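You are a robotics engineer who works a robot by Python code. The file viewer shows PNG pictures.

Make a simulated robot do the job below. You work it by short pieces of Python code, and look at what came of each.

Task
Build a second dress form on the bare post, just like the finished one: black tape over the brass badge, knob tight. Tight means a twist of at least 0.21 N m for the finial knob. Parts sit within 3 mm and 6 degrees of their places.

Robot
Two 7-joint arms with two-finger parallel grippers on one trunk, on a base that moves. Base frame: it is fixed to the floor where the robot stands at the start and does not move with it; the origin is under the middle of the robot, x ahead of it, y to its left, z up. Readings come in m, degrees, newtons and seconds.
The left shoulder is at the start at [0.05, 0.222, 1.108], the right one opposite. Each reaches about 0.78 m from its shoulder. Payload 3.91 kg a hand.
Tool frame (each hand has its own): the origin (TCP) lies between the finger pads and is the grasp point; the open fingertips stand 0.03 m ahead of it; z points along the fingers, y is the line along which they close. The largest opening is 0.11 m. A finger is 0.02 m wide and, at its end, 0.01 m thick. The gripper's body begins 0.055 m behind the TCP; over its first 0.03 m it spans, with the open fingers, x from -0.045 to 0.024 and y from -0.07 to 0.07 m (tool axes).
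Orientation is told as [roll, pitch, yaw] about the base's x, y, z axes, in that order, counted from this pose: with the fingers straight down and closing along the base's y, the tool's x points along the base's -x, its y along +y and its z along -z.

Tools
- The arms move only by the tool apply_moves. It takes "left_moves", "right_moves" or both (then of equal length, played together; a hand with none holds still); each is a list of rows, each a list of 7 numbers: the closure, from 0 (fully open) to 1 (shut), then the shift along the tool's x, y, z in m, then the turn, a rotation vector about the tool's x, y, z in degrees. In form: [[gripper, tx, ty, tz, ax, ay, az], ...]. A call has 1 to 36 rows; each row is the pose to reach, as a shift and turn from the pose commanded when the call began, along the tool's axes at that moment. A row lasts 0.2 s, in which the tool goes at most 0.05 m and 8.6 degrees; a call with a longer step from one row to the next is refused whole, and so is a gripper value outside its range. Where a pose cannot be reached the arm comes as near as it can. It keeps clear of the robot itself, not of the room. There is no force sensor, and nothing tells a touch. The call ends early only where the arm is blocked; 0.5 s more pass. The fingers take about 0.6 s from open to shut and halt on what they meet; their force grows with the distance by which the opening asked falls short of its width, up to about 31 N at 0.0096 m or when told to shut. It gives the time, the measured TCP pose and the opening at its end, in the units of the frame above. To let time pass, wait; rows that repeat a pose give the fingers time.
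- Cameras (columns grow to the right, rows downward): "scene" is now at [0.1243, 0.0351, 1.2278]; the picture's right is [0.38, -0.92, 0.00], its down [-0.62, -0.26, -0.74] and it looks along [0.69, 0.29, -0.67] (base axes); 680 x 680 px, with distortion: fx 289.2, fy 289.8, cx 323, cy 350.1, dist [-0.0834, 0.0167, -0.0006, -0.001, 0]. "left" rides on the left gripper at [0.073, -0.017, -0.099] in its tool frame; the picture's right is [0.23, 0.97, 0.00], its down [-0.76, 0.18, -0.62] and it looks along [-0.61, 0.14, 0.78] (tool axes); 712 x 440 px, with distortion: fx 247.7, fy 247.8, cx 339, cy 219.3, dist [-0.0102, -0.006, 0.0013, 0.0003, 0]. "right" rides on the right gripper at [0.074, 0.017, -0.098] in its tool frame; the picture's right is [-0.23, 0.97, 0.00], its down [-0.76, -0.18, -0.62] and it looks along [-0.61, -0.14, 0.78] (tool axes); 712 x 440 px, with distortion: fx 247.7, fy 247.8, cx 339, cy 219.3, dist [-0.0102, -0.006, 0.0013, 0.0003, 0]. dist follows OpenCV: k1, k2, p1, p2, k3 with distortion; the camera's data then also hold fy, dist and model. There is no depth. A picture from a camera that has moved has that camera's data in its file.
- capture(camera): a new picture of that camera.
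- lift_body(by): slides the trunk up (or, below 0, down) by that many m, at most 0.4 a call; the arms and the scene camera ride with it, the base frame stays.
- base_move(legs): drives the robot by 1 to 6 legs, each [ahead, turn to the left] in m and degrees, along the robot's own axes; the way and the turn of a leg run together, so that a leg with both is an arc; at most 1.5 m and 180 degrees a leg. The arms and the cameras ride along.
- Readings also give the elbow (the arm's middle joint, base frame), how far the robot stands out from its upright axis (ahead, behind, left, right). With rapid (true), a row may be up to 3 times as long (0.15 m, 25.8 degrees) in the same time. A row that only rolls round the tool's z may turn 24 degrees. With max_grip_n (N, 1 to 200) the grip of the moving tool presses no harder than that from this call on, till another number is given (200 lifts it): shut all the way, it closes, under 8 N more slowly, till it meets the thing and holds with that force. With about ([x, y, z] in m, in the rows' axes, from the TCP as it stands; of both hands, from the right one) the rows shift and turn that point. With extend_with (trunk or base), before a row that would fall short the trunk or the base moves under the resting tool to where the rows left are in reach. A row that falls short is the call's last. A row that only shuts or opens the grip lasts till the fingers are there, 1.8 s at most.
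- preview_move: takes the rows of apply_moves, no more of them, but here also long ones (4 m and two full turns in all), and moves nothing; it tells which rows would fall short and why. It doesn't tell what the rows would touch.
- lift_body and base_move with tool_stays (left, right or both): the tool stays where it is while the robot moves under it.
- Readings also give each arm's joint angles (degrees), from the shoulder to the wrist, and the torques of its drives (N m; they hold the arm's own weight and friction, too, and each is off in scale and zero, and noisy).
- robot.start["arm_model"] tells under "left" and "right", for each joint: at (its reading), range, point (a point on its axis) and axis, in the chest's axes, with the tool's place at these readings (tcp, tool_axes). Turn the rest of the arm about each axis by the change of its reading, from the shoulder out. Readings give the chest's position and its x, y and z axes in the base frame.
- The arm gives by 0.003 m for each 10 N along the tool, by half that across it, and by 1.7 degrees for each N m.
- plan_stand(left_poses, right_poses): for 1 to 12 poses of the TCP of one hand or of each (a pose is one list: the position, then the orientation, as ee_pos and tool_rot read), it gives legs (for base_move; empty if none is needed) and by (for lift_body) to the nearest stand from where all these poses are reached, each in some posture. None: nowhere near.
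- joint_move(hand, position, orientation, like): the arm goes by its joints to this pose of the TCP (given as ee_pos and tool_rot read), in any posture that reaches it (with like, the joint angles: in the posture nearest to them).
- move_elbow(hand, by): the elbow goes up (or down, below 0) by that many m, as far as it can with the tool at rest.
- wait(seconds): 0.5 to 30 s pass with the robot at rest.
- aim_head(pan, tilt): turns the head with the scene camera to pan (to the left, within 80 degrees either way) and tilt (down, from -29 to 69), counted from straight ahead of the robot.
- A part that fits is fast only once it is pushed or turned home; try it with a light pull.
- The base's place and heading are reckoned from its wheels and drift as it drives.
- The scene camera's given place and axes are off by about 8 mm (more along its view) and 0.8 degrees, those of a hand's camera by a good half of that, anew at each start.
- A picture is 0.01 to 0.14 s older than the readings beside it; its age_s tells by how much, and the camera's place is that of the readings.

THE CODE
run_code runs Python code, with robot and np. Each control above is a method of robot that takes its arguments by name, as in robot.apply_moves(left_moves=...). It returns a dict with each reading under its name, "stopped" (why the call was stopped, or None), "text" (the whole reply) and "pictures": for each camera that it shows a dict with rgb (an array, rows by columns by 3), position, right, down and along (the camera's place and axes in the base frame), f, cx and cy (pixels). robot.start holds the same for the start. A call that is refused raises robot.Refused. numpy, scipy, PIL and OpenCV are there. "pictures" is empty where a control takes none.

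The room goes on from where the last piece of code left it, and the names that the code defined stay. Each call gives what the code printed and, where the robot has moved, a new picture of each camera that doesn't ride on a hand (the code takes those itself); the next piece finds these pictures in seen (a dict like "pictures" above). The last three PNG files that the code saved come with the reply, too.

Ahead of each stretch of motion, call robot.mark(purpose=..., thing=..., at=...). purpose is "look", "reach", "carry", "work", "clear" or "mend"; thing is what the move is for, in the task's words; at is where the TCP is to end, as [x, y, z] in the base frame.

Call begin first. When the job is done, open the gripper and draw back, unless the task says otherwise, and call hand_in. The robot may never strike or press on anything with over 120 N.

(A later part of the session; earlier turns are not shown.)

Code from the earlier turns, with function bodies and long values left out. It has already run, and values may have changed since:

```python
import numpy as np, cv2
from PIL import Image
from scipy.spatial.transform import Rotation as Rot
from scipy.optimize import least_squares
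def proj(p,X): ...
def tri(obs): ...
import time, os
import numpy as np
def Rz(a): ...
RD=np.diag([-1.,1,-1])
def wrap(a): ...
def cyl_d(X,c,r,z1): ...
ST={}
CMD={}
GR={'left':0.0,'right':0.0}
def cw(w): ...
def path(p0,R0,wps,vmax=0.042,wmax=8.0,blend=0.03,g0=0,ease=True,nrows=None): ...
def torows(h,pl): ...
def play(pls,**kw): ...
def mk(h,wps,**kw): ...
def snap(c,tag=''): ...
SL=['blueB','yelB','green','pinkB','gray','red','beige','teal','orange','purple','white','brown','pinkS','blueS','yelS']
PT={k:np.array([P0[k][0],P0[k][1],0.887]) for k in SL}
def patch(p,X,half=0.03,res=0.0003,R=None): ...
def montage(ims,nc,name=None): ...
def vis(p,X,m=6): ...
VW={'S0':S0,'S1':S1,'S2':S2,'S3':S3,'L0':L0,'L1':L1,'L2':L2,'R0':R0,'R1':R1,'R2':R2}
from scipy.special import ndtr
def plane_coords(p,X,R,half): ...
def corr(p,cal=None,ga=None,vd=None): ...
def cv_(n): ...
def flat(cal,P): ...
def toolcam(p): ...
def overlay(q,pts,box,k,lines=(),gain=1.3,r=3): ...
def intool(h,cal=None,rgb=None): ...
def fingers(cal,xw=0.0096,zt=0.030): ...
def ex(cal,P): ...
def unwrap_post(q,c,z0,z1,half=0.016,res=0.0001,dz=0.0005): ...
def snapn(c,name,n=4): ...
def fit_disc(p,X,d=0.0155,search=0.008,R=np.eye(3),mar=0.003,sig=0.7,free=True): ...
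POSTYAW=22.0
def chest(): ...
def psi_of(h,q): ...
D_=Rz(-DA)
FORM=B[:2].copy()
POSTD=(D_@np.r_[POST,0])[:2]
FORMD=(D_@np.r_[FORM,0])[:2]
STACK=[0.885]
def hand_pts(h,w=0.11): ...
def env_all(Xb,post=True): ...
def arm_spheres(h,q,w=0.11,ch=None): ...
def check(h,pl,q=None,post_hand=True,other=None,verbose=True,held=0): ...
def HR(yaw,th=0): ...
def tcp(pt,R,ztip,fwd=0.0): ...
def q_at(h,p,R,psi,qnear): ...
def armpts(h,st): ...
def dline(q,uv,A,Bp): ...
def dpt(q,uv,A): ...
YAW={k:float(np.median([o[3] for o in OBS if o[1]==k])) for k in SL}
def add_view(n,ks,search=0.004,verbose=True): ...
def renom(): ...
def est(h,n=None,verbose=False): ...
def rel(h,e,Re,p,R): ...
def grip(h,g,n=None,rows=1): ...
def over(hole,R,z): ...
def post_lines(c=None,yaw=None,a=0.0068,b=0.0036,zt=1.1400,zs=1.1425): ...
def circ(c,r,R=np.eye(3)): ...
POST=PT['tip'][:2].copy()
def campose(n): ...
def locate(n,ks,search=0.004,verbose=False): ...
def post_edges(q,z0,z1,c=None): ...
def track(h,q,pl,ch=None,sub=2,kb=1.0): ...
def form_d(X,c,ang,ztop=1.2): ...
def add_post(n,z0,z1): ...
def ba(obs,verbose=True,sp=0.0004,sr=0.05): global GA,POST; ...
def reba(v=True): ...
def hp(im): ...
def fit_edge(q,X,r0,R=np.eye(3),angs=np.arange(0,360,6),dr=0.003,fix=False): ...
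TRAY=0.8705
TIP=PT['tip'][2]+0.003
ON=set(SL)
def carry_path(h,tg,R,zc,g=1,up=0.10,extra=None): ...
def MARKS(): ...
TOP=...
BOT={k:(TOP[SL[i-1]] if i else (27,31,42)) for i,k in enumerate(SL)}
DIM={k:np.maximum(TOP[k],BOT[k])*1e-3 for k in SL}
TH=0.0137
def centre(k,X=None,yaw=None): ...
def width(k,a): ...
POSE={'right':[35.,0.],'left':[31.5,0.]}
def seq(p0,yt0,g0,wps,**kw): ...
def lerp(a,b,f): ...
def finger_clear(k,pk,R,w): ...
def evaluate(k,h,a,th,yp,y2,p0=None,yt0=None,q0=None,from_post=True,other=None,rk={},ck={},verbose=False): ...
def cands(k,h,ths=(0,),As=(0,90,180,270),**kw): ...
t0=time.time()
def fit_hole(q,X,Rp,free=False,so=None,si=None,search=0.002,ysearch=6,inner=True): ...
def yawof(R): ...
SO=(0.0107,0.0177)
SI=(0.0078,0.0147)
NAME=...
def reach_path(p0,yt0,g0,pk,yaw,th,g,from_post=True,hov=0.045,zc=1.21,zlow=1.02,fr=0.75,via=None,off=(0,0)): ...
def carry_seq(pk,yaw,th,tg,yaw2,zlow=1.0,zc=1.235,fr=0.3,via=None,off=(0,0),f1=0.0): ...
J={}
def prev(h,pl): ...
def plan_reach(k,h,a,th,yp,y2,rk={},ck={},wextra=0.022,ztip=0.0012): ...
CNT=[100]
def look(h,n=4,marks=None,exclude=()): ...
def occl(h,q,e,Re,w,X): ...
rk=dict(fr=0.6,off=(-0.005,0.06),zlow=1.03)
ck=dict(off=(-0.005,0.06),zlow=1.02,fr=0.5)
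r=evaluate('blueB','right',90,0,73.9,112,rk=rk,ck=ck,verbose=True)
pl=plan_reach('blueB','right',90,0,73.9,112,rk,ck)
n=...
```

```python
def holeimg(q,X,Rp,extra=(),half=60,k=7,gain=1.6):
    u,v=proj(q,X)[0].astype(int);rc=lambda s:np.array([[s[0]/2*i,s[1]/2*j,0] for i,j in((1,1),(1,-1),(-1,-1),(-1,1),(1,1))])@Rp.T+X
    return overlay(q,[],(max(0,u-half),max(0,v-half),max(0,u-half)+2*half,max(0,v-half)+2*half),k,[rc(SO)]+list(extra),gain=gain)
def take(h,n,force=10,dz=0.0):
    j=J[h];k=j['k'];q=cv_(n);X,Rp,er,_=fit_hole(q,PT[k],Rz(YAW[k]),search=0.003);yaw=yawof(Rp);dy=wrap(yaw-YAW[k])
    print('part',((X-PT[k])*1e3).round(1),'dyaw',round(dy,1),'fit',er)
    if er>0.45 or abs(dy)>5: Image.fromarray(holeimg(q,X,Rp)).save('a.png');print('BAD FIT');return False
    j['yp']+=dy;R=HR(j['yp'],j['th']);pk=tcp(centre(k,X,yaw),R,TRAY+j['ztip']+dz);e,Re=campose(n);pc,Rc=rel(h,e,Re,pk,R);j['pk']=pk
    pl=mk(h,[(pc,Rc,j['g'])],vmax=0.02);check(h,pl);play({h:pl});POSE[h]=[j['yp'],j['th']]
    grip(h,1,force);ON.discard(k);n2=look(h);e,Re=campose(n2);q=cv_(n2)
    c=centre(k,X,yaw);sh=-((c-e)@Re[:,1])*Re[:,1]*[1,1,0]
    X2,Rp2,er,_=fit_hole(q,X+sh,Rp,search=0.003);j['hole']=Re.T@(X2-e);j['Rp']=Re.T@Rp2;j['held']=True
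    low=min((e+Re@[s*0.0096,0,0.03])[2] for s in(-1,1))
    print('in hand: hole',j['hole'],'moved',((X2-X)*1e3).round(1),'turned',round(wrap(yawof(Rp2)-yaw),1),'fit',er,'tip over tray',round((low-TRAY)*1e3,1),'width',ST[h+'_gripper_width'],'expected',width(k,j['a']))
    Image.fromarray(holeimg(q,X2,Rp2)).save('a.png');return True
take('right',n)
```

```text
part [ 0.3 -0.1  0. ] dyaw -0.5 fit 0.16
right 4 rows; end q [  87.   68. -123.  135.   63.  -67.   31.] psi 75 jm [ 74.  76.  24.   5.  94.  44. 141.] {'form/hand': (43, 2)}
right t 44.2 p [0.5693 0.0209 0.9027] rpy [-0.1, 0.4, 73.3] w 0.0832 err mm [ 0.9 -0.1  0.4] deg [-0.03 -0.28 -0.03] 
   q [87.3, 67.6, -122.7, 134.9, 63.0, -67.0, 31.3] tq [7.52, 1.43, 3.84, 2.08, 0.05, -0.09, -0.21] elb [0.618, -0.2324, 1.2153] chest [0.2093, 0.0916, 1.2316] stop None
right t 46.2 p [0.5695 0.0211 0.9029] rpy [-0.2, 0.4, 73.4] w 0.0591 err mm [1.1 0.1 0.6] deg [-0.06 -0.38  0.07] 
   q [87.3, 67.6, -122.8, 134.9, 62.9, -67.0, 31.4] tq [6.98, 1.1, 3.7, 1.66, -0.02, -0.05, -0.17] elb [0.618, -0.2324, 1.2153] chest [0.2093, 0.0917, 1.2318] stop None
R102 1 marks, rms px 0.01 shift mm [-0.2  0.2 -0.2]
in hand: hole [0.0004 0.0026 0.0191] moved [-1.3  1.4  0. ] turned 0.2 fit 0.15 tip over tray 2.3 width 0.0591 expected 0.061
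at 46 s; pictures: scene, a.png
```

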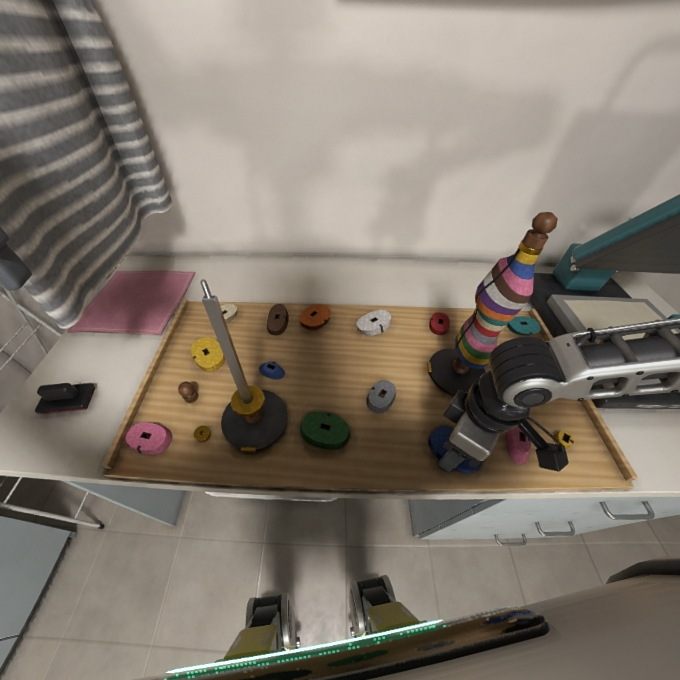

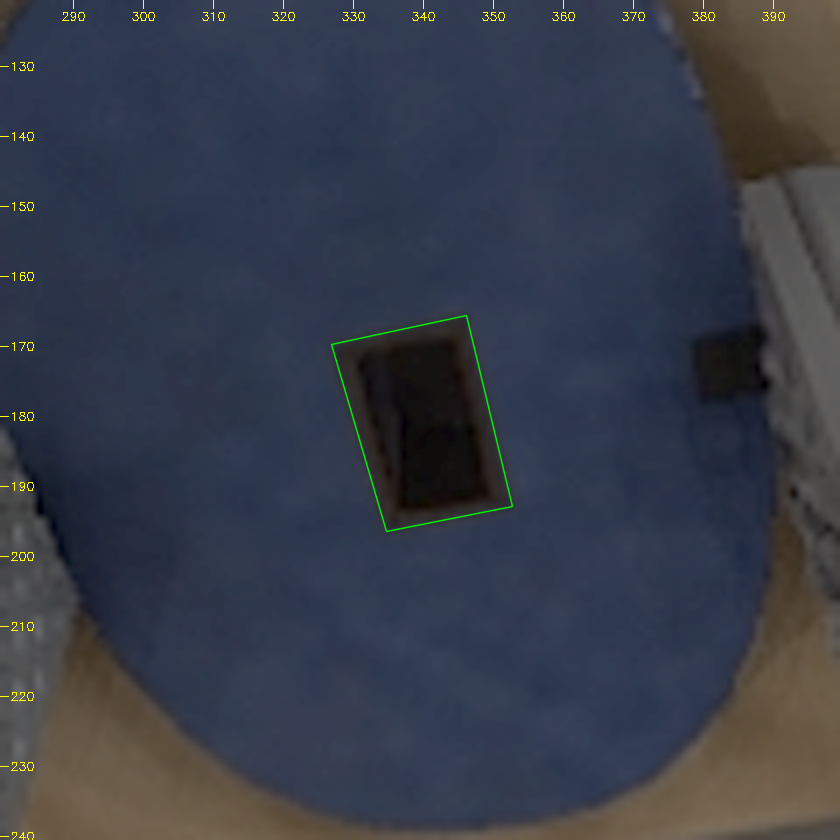

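```python
RT=Rz(POSTYAW+180)
def goal(h,ztop,post=None):
    j=J[h];R=RT@j['Rp'].T;return np.r_[POST if post is None else post,ztop]-R@j['hole'],R
def carry(h,other_pl=None,go=True):
    j=J[h];tg,R=goal(h,TIP+TH+0.010);y2=j['y2']+wrap(yawof(R@RD)-j['y2']);c0,R0_=CMD[h]
    pl=carry_seq(c0,j['yp'],j['th'],tg,y2,**j['ck']);n=len(pl)
    d0=Rot.from_matrix(R0_@HR(j['yp'],j['th']).T).as_rotvec();d1=Rot.from_matrix(R@HR(y2,j['th']).T).as_rotvec()
    pl=[(p,Rot.from_rotvec(lerp(d0,d1,min(1,(i+1)/(n-3)))).as_matrix()@R_,1) for i,(p,R_,g) in enumerate(pl)]
    r=check(h,[(p,R_,cw(width(j['k'],j['a']))) for p,R_,g in pl],held=DIM[j['k']][2])
    if not go or r is None or min(v[0] for v in r[1].values())<0.012 or not prev(h,pl): print('NOT RUN');return False
    robot.mark(purpose="carry",thing=NAME[j['k']]+' onto the post',at=[tg[0],tg[1],1.12])
    play({h:pl,**(other_pl or {})});POSE[h]=[y2,j['th']];return True
def survey(h,inner=True,scene=True):
    j=J[h];n=look(h);q=cv_(n);e,Re=campose(n);X,Rp,er,_=fit_hole(q,e+Re@j['hole'],Re@j['Rp'],search=0.0015,ysearch=3,inner=inner)
    hole=Re.T@(X-e);print('hole in hand',hole,'shift mm',((hole-j['hole'])*1e3).round(1),'turn',round(yawof((Re@j['Rp']).T@Rp),1),'fit',er)
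    bot=X-Rp[:,2]*TH*0.5;print('hole',X,'post-hole mm',((POST-bot[:2])*1e3).round(2),'yaw err',round(wrap(yawof(Rp)-POSTYAW-180),1),'tilt',np.degrees(Rp[:2,2]).round(1))
    j['last']=dict(n=n,e=e,Re=Re,X=X,Rp=Rp,hole=hole,er=er)
    ims=[holeimg(q,X,Rp,post_lines()[-1:]+[circ(np.r_[POST,TIP],0.002)],gain=1.5)]
    if scene:
        ns=look('scene');qs=cv_(ns);ims.append(holeimg(qs,X,Rp,post_lines()[-1:],half=35,k=12,gain=1.3));j['last']['ns']=ns
        try:
            Xs,_,es,_=fit_hole(qs,X,Rp,search=0.0015,ysearch=0,inner=inner);print('scene sees hole at',((Xs-X)*1e3).round(1),'fit',es,'tri',(((tri([(q,proj(q,X)[0]),(qs,proj(qs,Xs)[0])])[0])-X)*1e3).round(1))
        except Exception as ex_: print('scene fit failed')
    montage(ims,2,'a.png');return n
if carry('right'): n=survey('right');print(post_edges(cv_(n),0.98,1.05))
```

```text
right 18 rows; end q [118.  -0. -92.  80. 118. -94.   0.] psi 70 jm [ 48.  22.  25.   5.  42.  18. 136.] {'form/hand': (43, 0), 'post/hand': (60, 12), 'form/held': (65, 0), 'other': (55, 17)}
preview: every row is in reach
right t 50.4 p [0.4893 0.3529 1.2095] rpy [-0.2, 0.5, 111.8] w 0.0591 err mm [-0.9 -1.4  1.1] deg [-0.09 -0.09 -0.03] 
   q [115.6, -0.1, -88.1, 80.5, 114.9, -96.2, 1.9] tq [11.56, 3.83, 5.32, -2.43, -0.01, -0.01, -0.15] elb [0.5872, 0.0882, 1.3656] chest [0.2103, 0.0924, 1.2335] stop None
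R103 4 marks, rms px 0.04 shift mm [0.3 0.1 0.1]
hole in hand [0.0001 0.0027 0.0191] shift mm [-0.3  0.1 -0. ] turn 1.3 fit 0.6
hole [0.487  0.352  1.1906] post-hole mm [1.03 0.94] yaw err 1.3 tilt [-0.   0.2]
S104 14 marks, rms px 0.13 shift mm [ 0.1  0.3 -0.2]
scene sees hole at [ 2.5  0.8 -0. ] fit 0.46 tri [ 0.3 -1.4  2. ]
(np.float64(0.00019999999999999966), array([0.9902, 0.1395]), np.float64(0.0114), np.float64(0.010272182442620466))
at 50 s; pictures: scene, a.png
```

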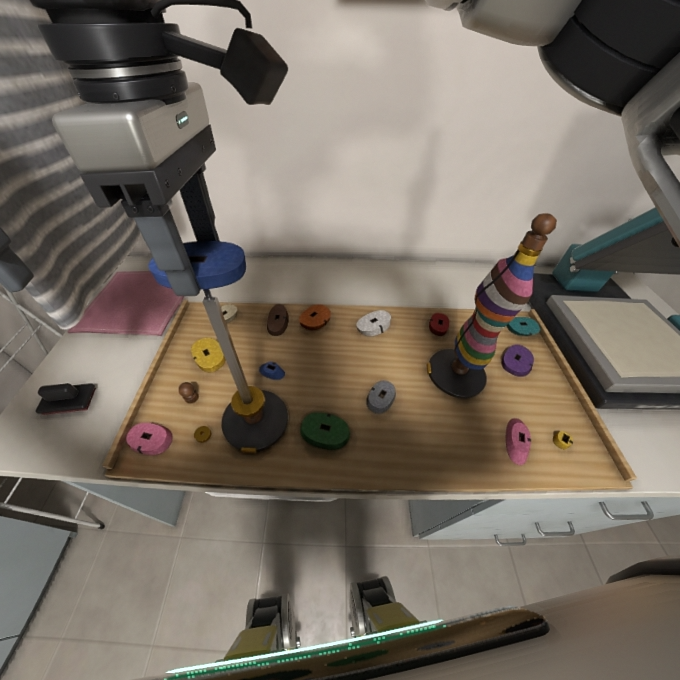

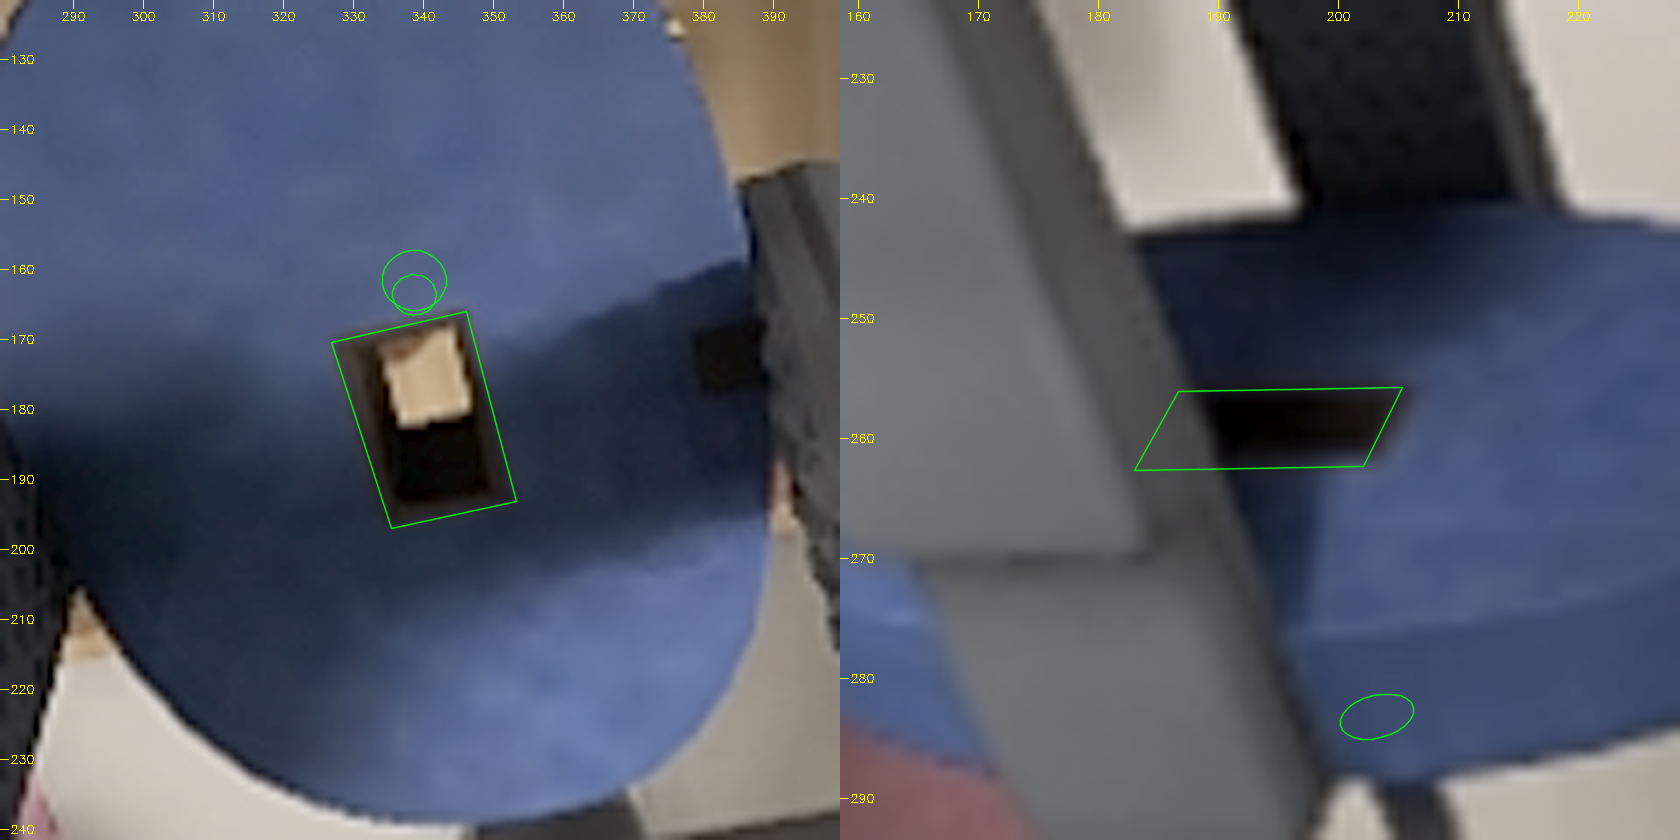

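```python
def fit_out(q,X,Rp,free=False,search=0.0015,ysearch=3,keep=None):
    so=np.array(SO);si=np.array(SI)
    a,b,I=plane_coords(q,X,Rp,0.015);I=np.log(I+12);ga=np.gradient(a);gb=np.gradient(b);Jm=np.array([[ga[0].mean(),ga[1].mean()],[gb[0].mean(),gb[1].mean()]]);g1,g2=np.linalg.norm(Jm,axis=1)*0.62
    def ef(x,a,b): c,s=np.cos(x[2]),np.sin(x[2]);return c*(a-x[0])+s*(b-x[1]),-s*(a-x[0])+c*(b-x[1])
    def res(x,m,sc=1,rel=False):
        e,f=ef(x,a[m],b[m]);Y=I[m];Co=ndtr((so[0]*sc/2-abs(e))/g1)*ndtr((so[1]*sc/2-abs(f))/g2);e=e*100;f=f*100
        A=np.c_[1-Co,Co,e,f,e*f,f*f*f,e*f*f];w=np.linalg.lstsq(A,Y,rcond=None)[0];r=(A@w-Y).ravel()
        return np.sqrt(np.mean(r**2))/np.linalg.norm(w[0]-w[1])*1.7 if rel else r
    def msk(x):
        e,f=ef(x,a,b);m=(abs(e)<so[0]/2+0.0013+g1)&(abs(f)<so[1]/2+0.0013+g2)&~((abs(e)<so[0]/2-0.0009)&(abs(f)<so[1]/2-0.0009))
        return m if keep is None else m&keep(e,f)
    G=[(da,db,np.radians(dy)) for da in np.arange(-search,search+1e-6,0.0005) for db in np.arange(-search,search+1e-6,0.0005) for dy in np.arange(-ysearch,ysearch+.1,3)]
    x=np.array(min(G,key=lambda x:res(x,msk(x),1,True)));sc=1
    for it in range(3):
        m=msk(x);s=least_squares(lambda z:res(np.r_[z[:2]*1e-3,z[2]/10],m,z[3] if free else 1),np.r_[x[:2]*1e3,x[2]*10,[sc] if free else []],loss='soft_l1',f_scale=0.05);x=np.r_[s.x[:2]*1e-3,s.x[2]/10];sc=s.x[3] if free else 1
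    return X+Rp@np.r_[x[:2],0],Rp@Rz(np.degrees(x[2])),round(res(x,m,sc,True),2),sc
j=J['right']
for nn in ['R102','R103']:
    e,Re=campose(nn);X,Rp,er,sc=fit_out(cv_(nn),e+Re@j['hole'],Re@j['Rp'],free=True);print(nn,Re.T@(X-e),round(yawof((Re@j['Rp']).T@Rp),2),er,sc,e)
e,Re=campose('R102');print(fit_hole(cv_('R102'),e+Re@j['hole'],Re@j['Rp'],free=True)[3])
for nn,k in [('R101','blueB'),('R101','pinkS'),('R12','gray'),('R13','gray'),('R13','blueS')]: print(nn,k,fit_hole(cv_(nn),PT[k],Rz(YAW[k]),free=True)[3],fit_out(cv_(nn),PT[k],Rz(YAW[k]),free=True)[3])
print(est('right','R102',True),est('right','R103',True))
```

```text
R102 [0.0004 0.0026 0.0191] 0.11 0.09 0.9993035637434101 [0.5689 0.022  0.9029]
R103 [0.0005 0.0025 0.0191] 0.04 0.2 0.9748017914159659 [0.4894 0.3532 1.2097]
[10.8123 17.918   8.1541 15.2381]
R101 blueB [10.6735 17.7201  8.0262 15.0353] 0.9831517555565382
R101 pinkS [10.6631 17.6125  7.8116 14.724 ] 0.9848809729469995
R12 gray [10.6804 17.6915  7.7574 14.6192] 0.9871401262275253
R13 gray [10.6788 17.6495  7.6964 14.4165] 0.9890686075099324
R13 blueS [10.7033 17.6949  7.7896 14.6047] 0.9871115617497581
est [[0.5695 0.0211 0.9029]
 [0.5679 0.0214 0.9023]
 [0.5689 0.022  0.9029]]
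est [[0.4893 0.3529 1.2095]
 [0.4893 0.354  1.21  ]
 [0.4894 0.3532 1.2097]]
(array([0.5688, 0.0218, 0.9028]), array([[-0.2857, -0.9583,  0.0005],
       [-0.9583,  0.2857, -0.0072],
       [ 0.0068, -0.0025, -1.    ]])) (array([0.4893, 0.3533, 1.2097]), array([[ 0.3723, -0.9281,  0.0055],
       [-0.9281, -0.3723, -0.0084],
       [ 0.0099, -0.002 , -0.9999]]))
at 50 s; pictures: none, as the robot has not moved
```

```python
def outline(k,X,Rp,top=True,n=2.4):
    f,b,w=np.array(TOP[k] if top else BOT[k])*1e-3;t=np.linspace(0,2*np.pi,73);c,s=np.cos(t),np.sin(t)
    return np.c_[np.where(c>0,f,b)*np.sign(c)*abs(c)**(2/n),w*np.sign(s)*abs(s)**(2/n),np.full(73,0 if top else -TH)]@Rp.T+X
def depth_fix(q,X,Rp):
    X1,R1,e1,sz=fit_hole(q,X,Rp,free=True,search=0.001,ysearch=0);X2,R2,e2,sc=fit_out(q,X,Rp,free=True,search=0.001,ysearch=0)
    s1=(0.3*sz[0]/10.69+0.7*sz[1]/17.69);s2=sc/0.987;s=(s1+s2)/2;print('scale',round(s1,4),round(s2,4),'fits',e1,e2)
    return q['position']+(X-q['position'])/s
e,Re=campose('R102');X=depth_fix(cv_('R102'),e+Re@j['hole'],Re@j['Rp']);j['hole']=Re.T@(X-e);print(j['hole'])
def survey(h,scene=True,other=True,n=None,half=60):
    j=J[h];n=n or look(h);q=cv_(n);e,Re=campose(n);X=e+Re@j['hole'];Rp=Re@j['Rp'];X2,Rp2,er,_=fit_out(q,X,Rp)
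    sh=Re.T@(X2-X)*1e3;tn=yawof(Rp.T@Rp2);print('slip in hand mm',sh.round(1),'turn',round(tn,1),'fit',er)
    mid=X-Rp[:,2]*TH*0.5;print('hole',X,'post-hole mm',((POST-mid[:2])*1e3).round(2),'yaw err',round(wrap(yawof(Rp)-POSTYAW-180),1),'tilt',np.degrees(Rp[:2,2]).round(1))
    j['last']=dict(n=n,e=e,Re=Re,X=X,Rp=Rp,slip=np.linalg.norm(sh),turn=tn,er=er,X2=X2,Rp2=Rp2);ol=[outline(j['k'],X,Rp),outline(j['k'],X,Rp,False)];st=[circ(np.r_[POST,TIP],0.002)]
    ims=[holeimg(q,X,Rp,st,half=half,k=480//half//2*2 if False else 300//half,gain=1.5)]
    if scene:
        ns=look('scene');ims.append(holeimg(cv_(ns),X,Rp,st+ol,half=60,k=5,gain=1.3));j['last']['ns']=ns
    oh='left' if h=='right' else 'right'
    if other:
        no=look(oh);ims.append(holeimg(cv_(no),X,Rp,st+ol,half=60,k=5,gain=1.3))
    montage([cv2.resize(i,(600,600)) for i in ims],len(ims),'a.png');return n
n=survey('right')
```

```text
scale 1.0125 1.0125 fits 0.14 0.09
[0.0012 0.0028 0.0176]
R105 4 marks, rms px 0.04 shift mm [0.3 0.1 0.1]
slip in hand mm [ 0.1 -0.1  0. ] turn -0.1 fit 0.25
hole [0.4874 0.3508 1.1921] post-hole mm [0.67 2.07] yaw err 0.0 tilt [-0.   0.2]
S106 14 marks, rms px 0.12 shift mm [ 0.1  0.3 -0.2]
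L107 5 marks, rms px 0.05 shift mm [ 0.2 -0.  -0.3]
at 50 s; pictures: a.png
```

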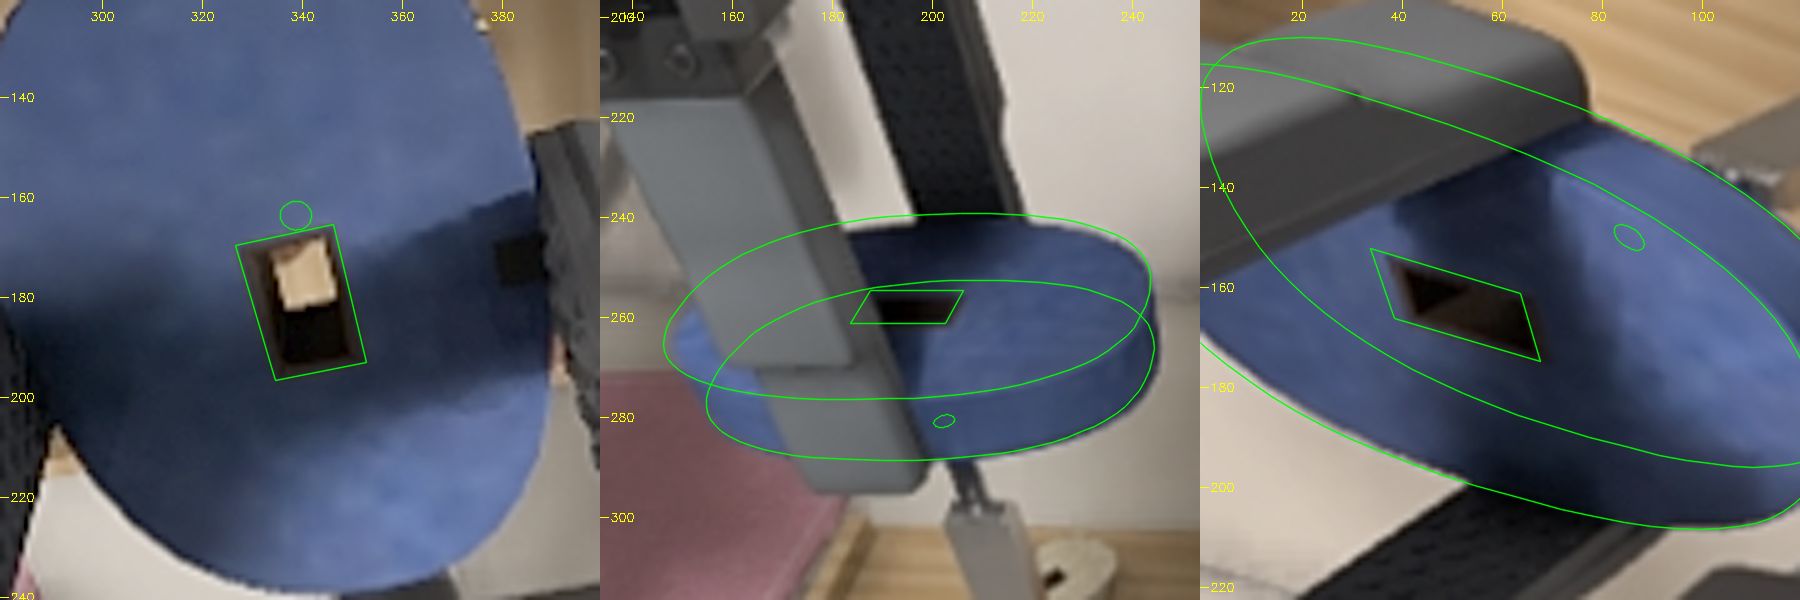

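```python
def seen_mask(n,P):
    """False where this hand's own fingers or body hide the points"""
    h=VW[n]['cam'];q=cv_(n);e,Re=campose(n);w=VW[n]['st'][h+'_gripper_width'];ok=np.ones(len(P),bool);c=(q['position']-e)@Re;L0_=(P-e)@Re
    for t in np.linspace(0.3,1,60):
        L=c*(1-t)+L0_*t
        ok&=~((abs(L[:,0])<0.012)&(abs(L[:,1])>w/2-0.0012)&(abs(L[:,1])<w/2+0.018)&(L[:,2]<0.032)&(L[:,2]>-0.06))&~((L[:,0]<0.025)&(abs(L[:,1])<0.072)&(L[:,2]<-0.053))
    return ok
def face_fit(k,n0,X0,Rp0,n1,X1,Rp1,grow=0.0015,res=0.0004,dbg=None):
    f,b,w=np.array(TOP[k])*1e-3;A,Bg=np.meshgrid(np.arange(-b-.004,f+.004,res),np.arange(-w-.004,w+.004,res),indexing='ij');L=np.c_[A.ravel(),Bg.ravel(),0*A.ravel()]
    m=((abs(A)/(np.where(A>0,f,b)+grow))**2.4+(abs(Bg)/(w+grow))**2.4<1)&~((abs(A)<0.0044)&(abs(Bg)<0.0079))
    m&=(seen_mask(n0,L@Rp0.T+X0)&seen_mask(n1,L@Rp1.T+X1)).reshape(A.shape);mf=m.astype(np.float32)
    q0,q1=cv_(n0),cv_(n1);g=lambda x,s:cv2.GaussianBlur(x,(0,0),s);d1,d2=g(mf,1.3)+1e-4,g(mf,5)+1e-4
    def feat(q,I,X,Rp):
        uv=proj(q,L@Rp.T+X).astype(np.float32);P=cv2.remap(I,uv[:,0].reshape(A.shape),uv[:,1].reshape(A.shape),cv2.INTER_CUBIC)*mf[...,None]
        return (g(P,1.3)/d1[...,None]-g(P,5)/d2[...,None])
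    def up(q): return np.log(q['rgb'].astype(np.float32)+10)
    I0,I1=up(q0),up(q1);F0=feat(q0,I0,X0,Rp0);pose=lambda z:(X1+Rp1@z[:3]*1e-3,Rp1@Rot.from_rotvec(z[3:],degrees=True).as_matrix())
    z=np.zeros(6);ms=m&(np.add.outer(np.arange(A.shape[0]),np.arange(A.shape[1]))%2==0)
    for it in range(12):
        r=(feat(q1,I1,*pose(z))-F0)[ms].ravel();Jc=np.array([((feat(q1,I1,*pose(z+d))-feat(q1,I1,*pose(z-d)))[ms].ravel())/(2*d.max()) for d in np.diag([.2,.2,.4,.5,.5,.3])]).T
        sg=1.5*np.median(abs(r))+1e-6;wt=1/(1+(r/(4*sg))**2);dz=-np.linalg.solve(Jc.T@(Jc*wt[:,None]),Jc.T@(r*wt));z+=dz*1.3
        if abs(dz).max()<0.01: break
    X,Rp=pose(z);F1=feat(q1,I1,X,Rp);cc=np.corrcoef(F0[m].ravel(),F1[m].ravel())[0,1]
    if dbg: Image.fromarray(np.clip(128+np.hstack([F0,F1,F1-F0]*1)*np.tile(mf,3)[...,None]*900,0,255).astype(np.uint8)).resize((A.shape[1]*6,A.shape[0]*2)).save(dbg)
    return X,Rp,z,round(cc,2)
X0,Rp0,_,_=fit_hole(cv_('R101'),PT['blueB'],Rz(YAW['blueB']),search=0.002)
for nn,grow in [('R102',0.0015),('R102',-0.0015),('R105',-0.0015),('R105',0.0015)]:
    e,Re=campose(nn);X,Rp,z,cc=face_fit('blueB','R101',X0,Rp0,nn,e+Re@j['hole'],Re@j['Rp'],grow,dbg='b.png' if grow>0 and nn=='R102' else None);print(nn,grow,z.round(2),cc,Re.T@(X-e))
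```

```text
R102 0.0015 [-0.04 -0.18 -0.47 -0.09 -0.26 -0.11] 0.86 [0.0011 0.0027 0.0181]
R102 -0.0015 [-0.04 -0.2  -0.43 -0.04 -0.44 -0.  ] 0.89 [0.001  0.0027 0.018 ]
R105 -0.0015 [-0.1  -0.36 -0.85 -0.11 -1.18  0.11] 0.7 [0.0009 0.0027 0.0185]
R105 0.0015 [-0.24 -1.38 -2.77 -0.91 -1.74  0.26] 0.51 [-0.0002  0.0025  0.0204]
at 50 s; pictures: b.png
```

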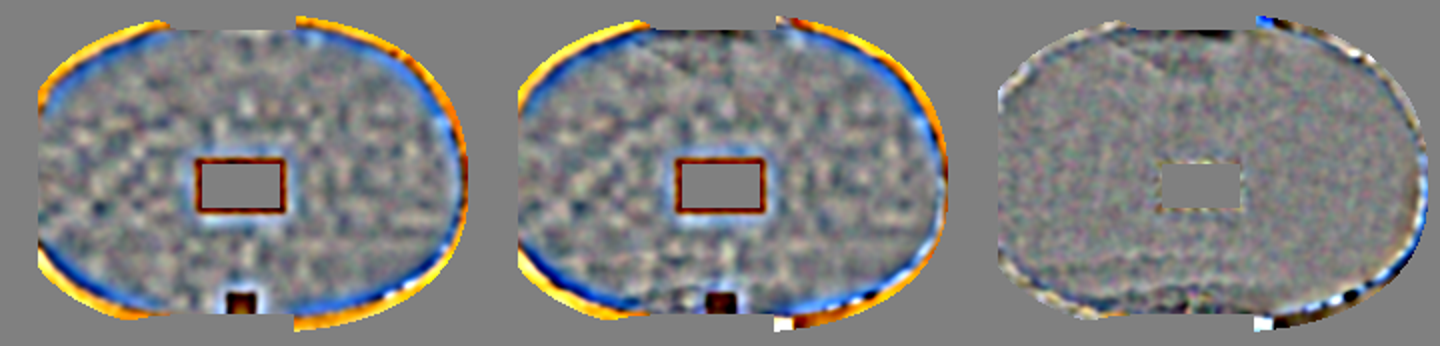

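```python
j['hole']=np.array([0.0011,0.0027,0.0179])
def lower_to(h,ztop,post=None,v=0.012,first=0.002):
    j=J[h];L=j['last'];tg,R=goal(h,ztop,post);pc,Rc=rel(h,L['e'],L['Re'],tg,R);c0=CMD[h][0];print('correction mm',((pc-c0)*1e3).round(1),'deg',Rot.from_matrix(Rc@CMD[h][1].T).as_rotvec(degrees=True).round(1))
    a=np.r_[pc[:2],c0[2]-first];play({h:[(a,Rc,1)]+path(a,Rc,[(pc,Rc,1)],vmax=v,g0=1)})
lower_to('right',1.1605)
n=survey('right',half=30)
```

```text
correction mm [  0.7   1.8 -31.3] deg [ 0.2  0.  -0. ]
right t 51.7 p [0.4899 0.3562 1.1775] rpy [-0.1, 0.0, 111.8] w 0.0591 err mm [-0.9  0.1  0.4] deg [0.1  0.18 0.02] 
   q [112.3, 0.5, -89.9, 83.5, 112.0, -92.8, 3.1] tq [11.6, 3.18, 5.19, -2.7, -0.26, 0.01, -0.14] elb [0.5933, 0.088, 1.347] chest [0.2102, 0.0924, 1.2335] stop None
R108 4 marks, rms px 0.09 shift mm [-0.3  0.1  0.3]
slip in hand mm [ 0.4 -0.   0. ] turn 0.2 fit 0.34
hole [0.4886 0.3528 1.1596] post-hole mm [-0.56  0.02] yaw err 0.0 tilt [ 0.2 -0.3]
S109 13 marks, rms px 0.08 shift mm [-0.   0.3 -0.2]
L110 5 marks, rms px 0.05 shift mm [ 0.1 -0.1 -0.2]
at 52 s; pictures: scene, a.png
```

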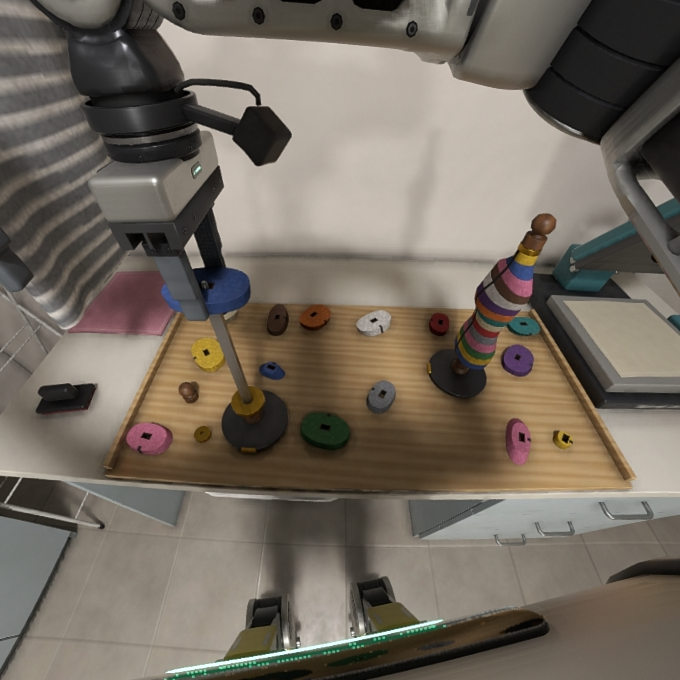

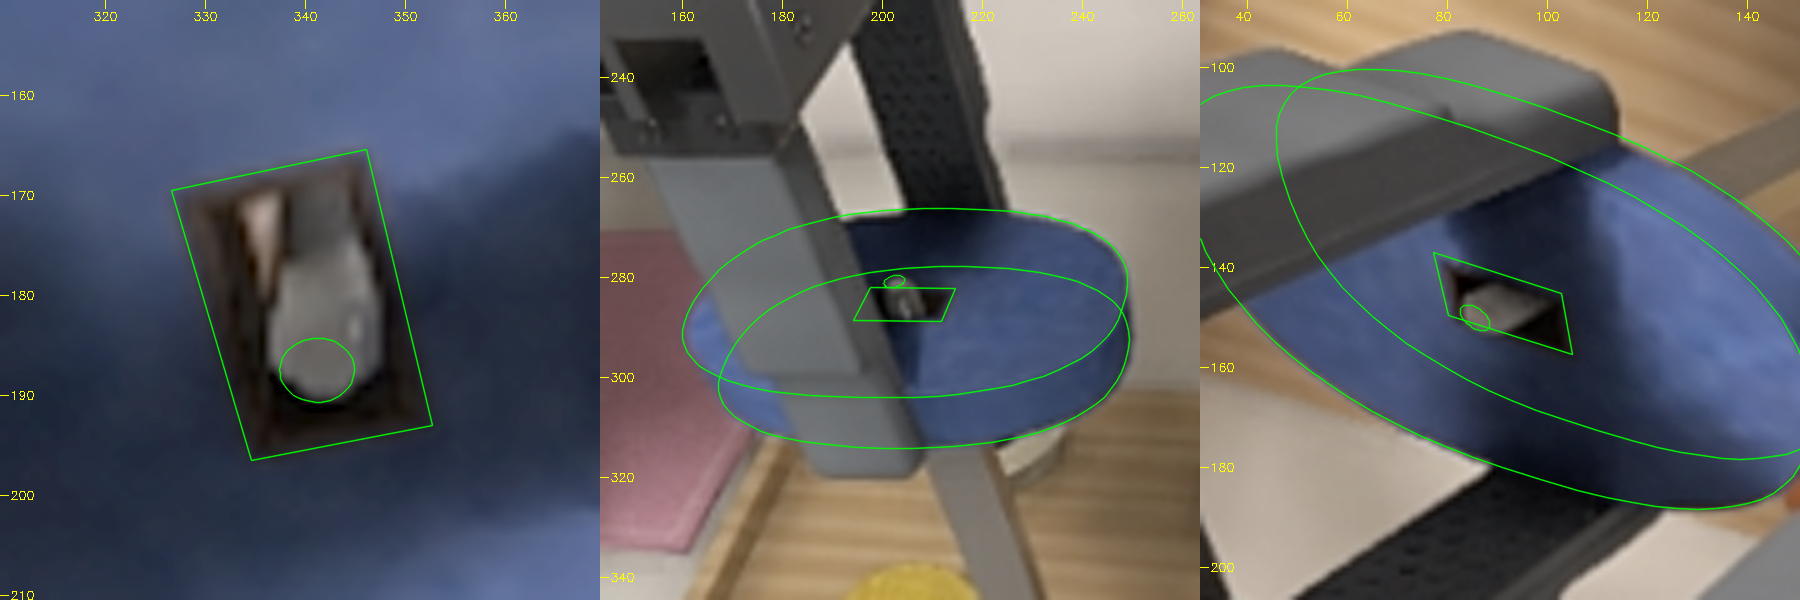

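```python
def insert(h,dpost=(0,0),zend=None,release=True,wopen=None):
    j=J[h];L=j['last'];tg,R=goal(h,L['X'][2],POST+np.array(dpost)*1e-3);pc,Rc=rel(h,L['e'],L['Re'],tg,R);print('correction mm',((pc-CMD[h][0])*1e3).round(1))
    dz=L['X'][2]-1.139
    play({h:[(pc-[0,0,z],Rc,1) for z in (0.001,0.004,0.008,0.014,dz)]})
    n=look(h,2);e,Re=campose(n);X=e+Re@j['hole'];Rp=Re@j['Rp'];X2,Rp2,er,sc=fit_out(cv_(n),X,Rp,keep=None);sh=Re.T@(X2-X)*1e3
    print('on post: top z',round(X[2],4),'slip',sh.round(1),'turn',round(yawof(Rp.T@Rp2),1),'fit',er)
    Image.fromarray(holeimg(cv_(n),X,Rp,[outline(j['k'],X,Rp)],half=75,k=5,gain=1.5)).save('b.png');j['on']=dict(X=X,slip=np.linalg.norm(sh),er=er,n=n)
    return np.linalg.norm(sh)<1.2 and abs(X[2]-1.139)<0.0025
def seat_z(k): return 0.9385+TH*(SL.index(k)+1)
def release(h,wopen=None):
    j=J[h];k=j['k'];X=j['on']['X'];c0,Rc=CMD[h];th=np.radians(j['th'])
    zt=max(1.1035 if j['th']<15 else 1.099,seat_z(k)+0.003);d=X[2]-zt
    if d>0.001: play({h:mk(h,[(c0-[0,0,d],Rc,1)],vmax=0.018)})
    robot.mark(purpose="clear",thing=NAME[k],at=CMD[h][0].tolist())
    grip(h,cw(min(0.11,wopen or width(k,j['a'])+0.02)));j['held']=False;STACK[0]=seat_z(k)
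    return verify(h,k)
def verify(h,k):
    n=look(h);ns=look('scene');X=np.r_[POST,seat_z(k)];ims=[]
    for nn in (n,ns):
        q=cv_(nn);u,v=proj(q,X)[0].astype(int);hf=70 if nn==n else 50;u0,v0=max(0,u-hf),max(0,v-hf)
        ims.append(cv2.resize(overlay(q,[],(u0,v0,u0+2*hf,v0+2*hf),6,[outline(k,X,RT)],gain=1.4),(750,750)))
    montage(ims,2,'a.png');return n
if insert('right',(-0.3,-0.3)): n=release('right')
```

```text
correction mm [-0.9 -0.1 -0. ]
right t 53.1 p [0.4897 0.355  1.1576] rpy [-0.6, 0.5, 111.7] w 0.0591 err mm [-0.2 -1.   1.2] deg [ 0.15 -0.26 -0.08] 
   q [110.5, 0.2, -91.4, 84.9, 110.0, -91.2, 4.3] tq [11.73, 2.94, 5.34, -2.6, -0.38, 0.42, -0.17] elb [0.5964, 0.0872, 1.3407] chest [0.2102, 0.092, 1.2335] stop None
R111 4 marks, rms px 0.09 shift mm [-0.6 -0.5 -0.1]
on post: top z 1.1389 slip [ 6.5 -0.1  0. ] turn 1.9 fit 1.76
at 53 s; pictures: scene, b.png
```

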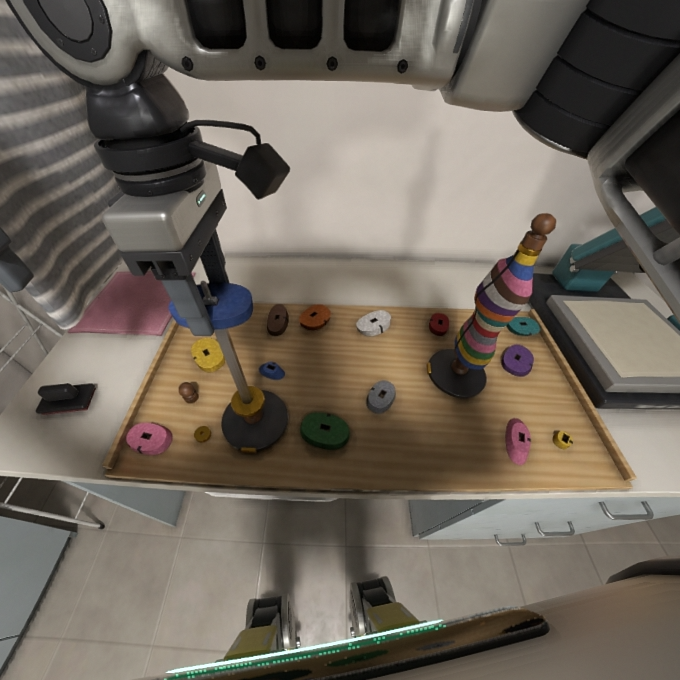

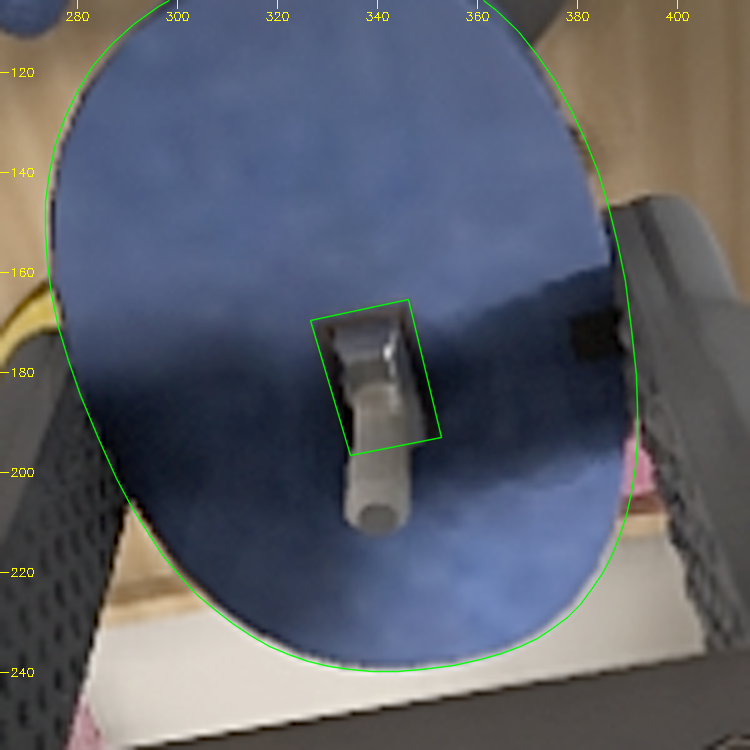

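```python
def slip2d(h,n0,n1):
    j=J[h];it=intool(h);M=np.zeros((440,712),np.uint8);o=outline(j['k'],j['hole'],j['Rp']);o=j['hole']+(o-j['hole'])*0.97
    cv2.fillPoly(M,[proj(it,o).round().astype(np.int32)],1)
    hp_=np.array([[a*0.004,b*0.0075,z] for a in(-1,1) for b in(-1,1) for z in(0,0.035)])@j['Rp'].T+j['hole'];cv2.fillConvexPoly(M,cv2.convexHull(proj(it,hp_).round().astype(np.int32)),0)
    def F(n): g=np.log(VW[n]['rgb'].astype(np.float32).mean(2)+10);f=cv2.GaussianBlur(g,(0,0),0.8)-cv2.GaussianBlur(g,(0,0),3);return np.clip(f,-0.06,0.06)
    A,Bq=F(n0),F(n1);m=M>0;S_=np.array([[np.corrcoef(A[m],np.roll(Bq,(-dv,-du),(0,1))[m])[0,1] for du in range(-8,9)] for dv in range(-12,13)])
    i,k=np.unravel_index(np.argmax(S_),S_.shape);return np.array([k-8,i-12]),round(S_.max(),2)
print(slip2d('right',j['last']['n'],j['on']['n']),slip2d('right','R102',j['on']['n']))
def insert(h,dpost=(0,0)):
    j=J[h];L=j['last'];tg,R=goal(h,L['X'][2],POST+np.array(dpost)*1e-3);pc,Rc=rel(h,L['e'],L['Re'],tg,R);print('correction mm',((pc-CMD[h][0])*1e3).round(1))
    zt=max(1.139,seat_z(j['k'])+0.002);dz=L['X'][2]-zt
    play({h:[(pc-[0,0,z*dz],Rc,1) for z in (0.05,0.2,0.4,0.68,1)]})
    n=look(h,3);e,Re=campose(n);X=e+Re@j['hole'];Rp=Re@j['Rp'];sh,cc=slip2d(h,L['n'],n)
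    print('on post: top z',round(X[2],4),'slip px',sh,'corr',cc)
    Image.fromarray(holeimg(cv_(n),X,Rp,[outline(j['k'],X,Rp)],half=75,k=5,gain=1.5)).save('b.png');j['on']=dict(X=X,n=n)
    return abs(sh).max()<=1 and cc>0.3 and abs(X[2]-zt)<0.0025
n=release('right')
```

```text
(array([0, 0]), np.float64(0.88)) (array([0, 0]), np.float64(0.5))
right t 54.4 p [0.4898 0.3559 1.1224] rpy [-0.5, 0.4, 111.7] w 0.0591 err mm [-0.1 -0.1  1.4] deg [ 0.21 -0.13 -0.08] 
   q [107.7, 0.5, -94.5, 87.2, 107.5, -87.3, 5.1] tq [12.02, 3.0, 5.19, -2.67, -0.69, 0.14, -0.17] elb [0.6024, 0.0893, 1.3264] chest [0.2099, 0.0921, 1.233] stop None
right t 55.1 p [0.4915 0.3553 1.1211] rpy [-0.5, 0.4, 111.7] w 0.0811 err mm [ 1.6 -0.7  0.1] deg [ 0.21 -0.13 -0.08] 
   q [107.6, 0.5, -94.5, 87.1, 107.5, -87.3, 5.0] tq [12.62, 2.95, 5.79, -1.85, 0.0, -0.07, -0.17] elb [0.6024, 0.0893, 1.3264] chest [0.2102, 0.0924, 1.233] stop None
R112 4 marks, rms px 0.06 shift mm [-0.1  0.1 -0.1]
S113 13 marks, rms px 0.14 shift mm [ 0.   0.3 -0.2]
at 55 s; pictures: scene, a.png
```

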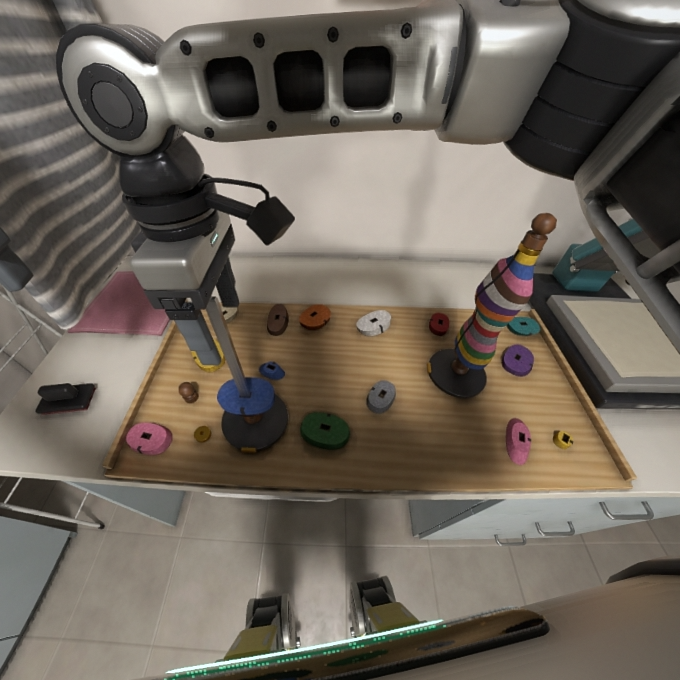

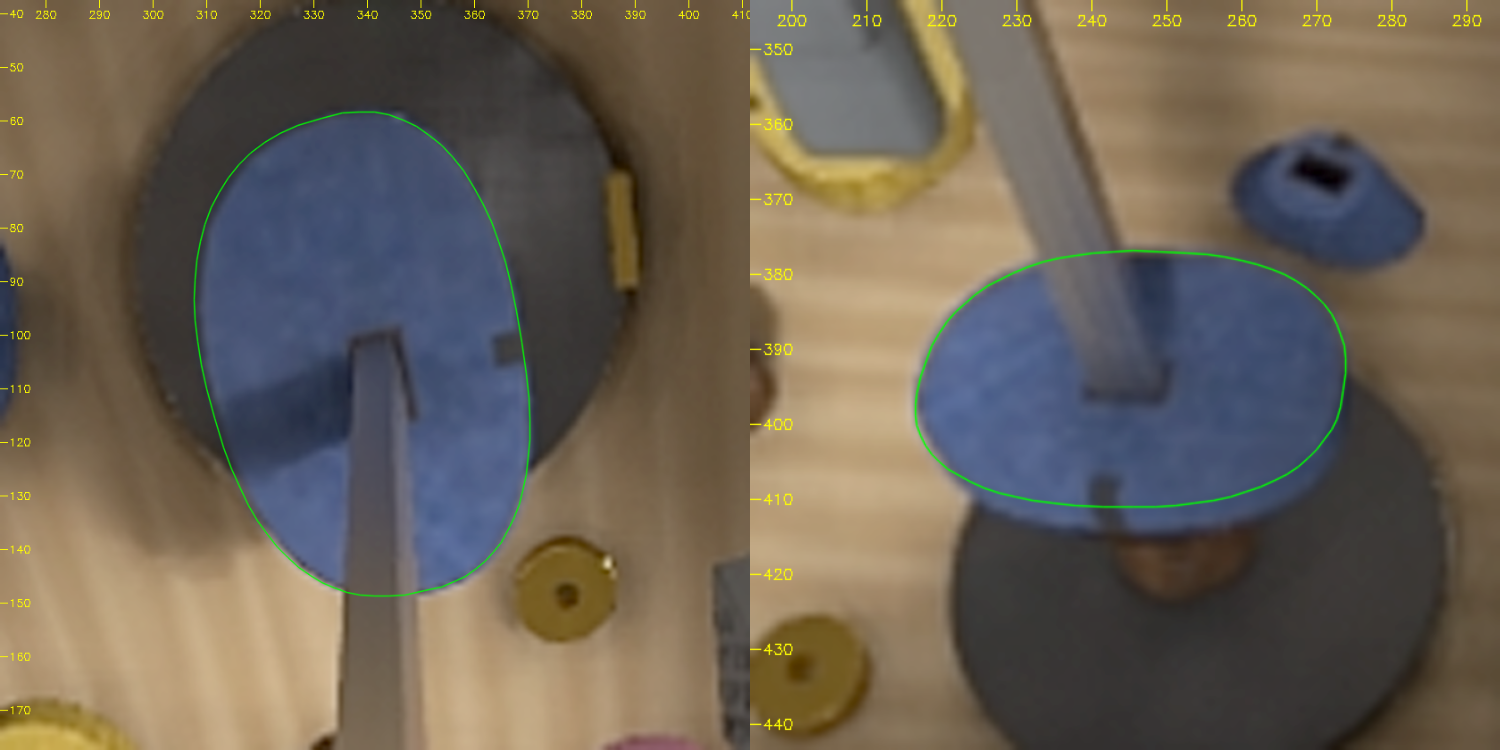

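```python
print('green');og=cands('green','right',(0,12))
sb=np.array([0.545,0.10,1.17]);plr=seq(CMD['right'][0],POSE['right'],GR['right'],[(np.r_[CMD['right'][0][:2],1.225],112,0,GR['right']),(sb,100,0,GR['right'])],blend=0.04);rr=check('right',plr)
print('yelB');oy=cands('yelB','left',(0,10,20),from_post=False,other=rr[0],rk=dict(fr=0.8,zc=1.12))
```

```text
green
{'a': 0, 'th': 0, 'yp': 188, 'y2': 22, 'rows': 52, 'jm': [41, 22, 37, 26, 34, 18, 82], 'cl': {'form/arm': 14, 'stack/hand': -4, 'post/hand': -4, 'post/held': 25, 'stack/held': 25}, 'fing': (2, 'base')}
{'a': 90, 'th': 0, 'yp': 278, 'y2': 112, 'rows': 62, 'jm': [36, 20, 32, 26, 27, 18, 19], 'cl': {'form/arm': 14, 'stack/hand': 35, 'post/hand': 20, 'post/held': 25, 'stack/held': 25}, 'fing': (53, 'gray')}
{'a': 180, 'th': 0, 'yp': 8, 'y2': 202, 'rows': 58, 'jm': [46, 23, 23, 26, 41, 17, 52], 'cl': {'form/arm': 35, 'stack/hand': -4, 'post/hand': -4, 'post/held': 25, 'stack/held': 25}, 'fing': (2, 'base')}
{'a': 270, 'th': 0, 'yp': 98, 'y2': -68, 'rows': 48, 'jm': [28, 13, 21, 26, 15, 19, 7], 'cl': {'form/arm': 15, 'other': 24, 'post/hand': 34, 'post/held': 25, 'stack/held': 25}, 'fing': (53, 'gray')}
{'a': 0, 'th': 12, 'yp': 188, 'y2': 22, 'rows': 52, 'jm': [41, 22, 43, 27, 47, 18, 70], 'cl': {'form/arm': 19, 'stack/hand': -4, 'other': 34, 'post/hand': -4, 'post/held': 25, 'stack/held': 25}, 'fing': (2, 'base')}
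{'a': 90, 'th': 12, 'yp': 278, 'y2': 112, 'rows': 62, 'jm': [38, 23, 35, 36, 30, 16, 16], 'cl': {'form/arm': 19, 'stack/hand': 16, 'post/hand': 3, 'post/held': 25, 'stack/held': 25}, 'fing': (52, 'gray')}
{'a': 180, 'th': 12, 'yp': 8, 'y2': 202, 'rows': 58, 'jm': [45, 21, 21, 17, 36, 13, 36], 'cl': {'stack/hand': -4, 'post/hand': -4, 'post/held': 25, 'stack/held': 25}, 'fing': (2, 'base')}
{'a': 270, 'th': 12, 'yp': 98, 'y2': -68, 'rows': 48, 'jm': [32, 6, 22, 17, 18, 19, 5], 'cl': {'form/arm': 31, 'other': 4, 'post/held': 25, 'stack/held': 25}, 'fing': (52, 'gray')}
right 11 rows; end q [117.  53. -89. 132. 117. -96.  12.] psi 85 jm [ 53.  24.  53.  12.  47.  19. 158.] {'other': (55, 1), 'post/hand': (59, 4)}
yelB
at 55 s; pictures: none, as the robot has not moved
```

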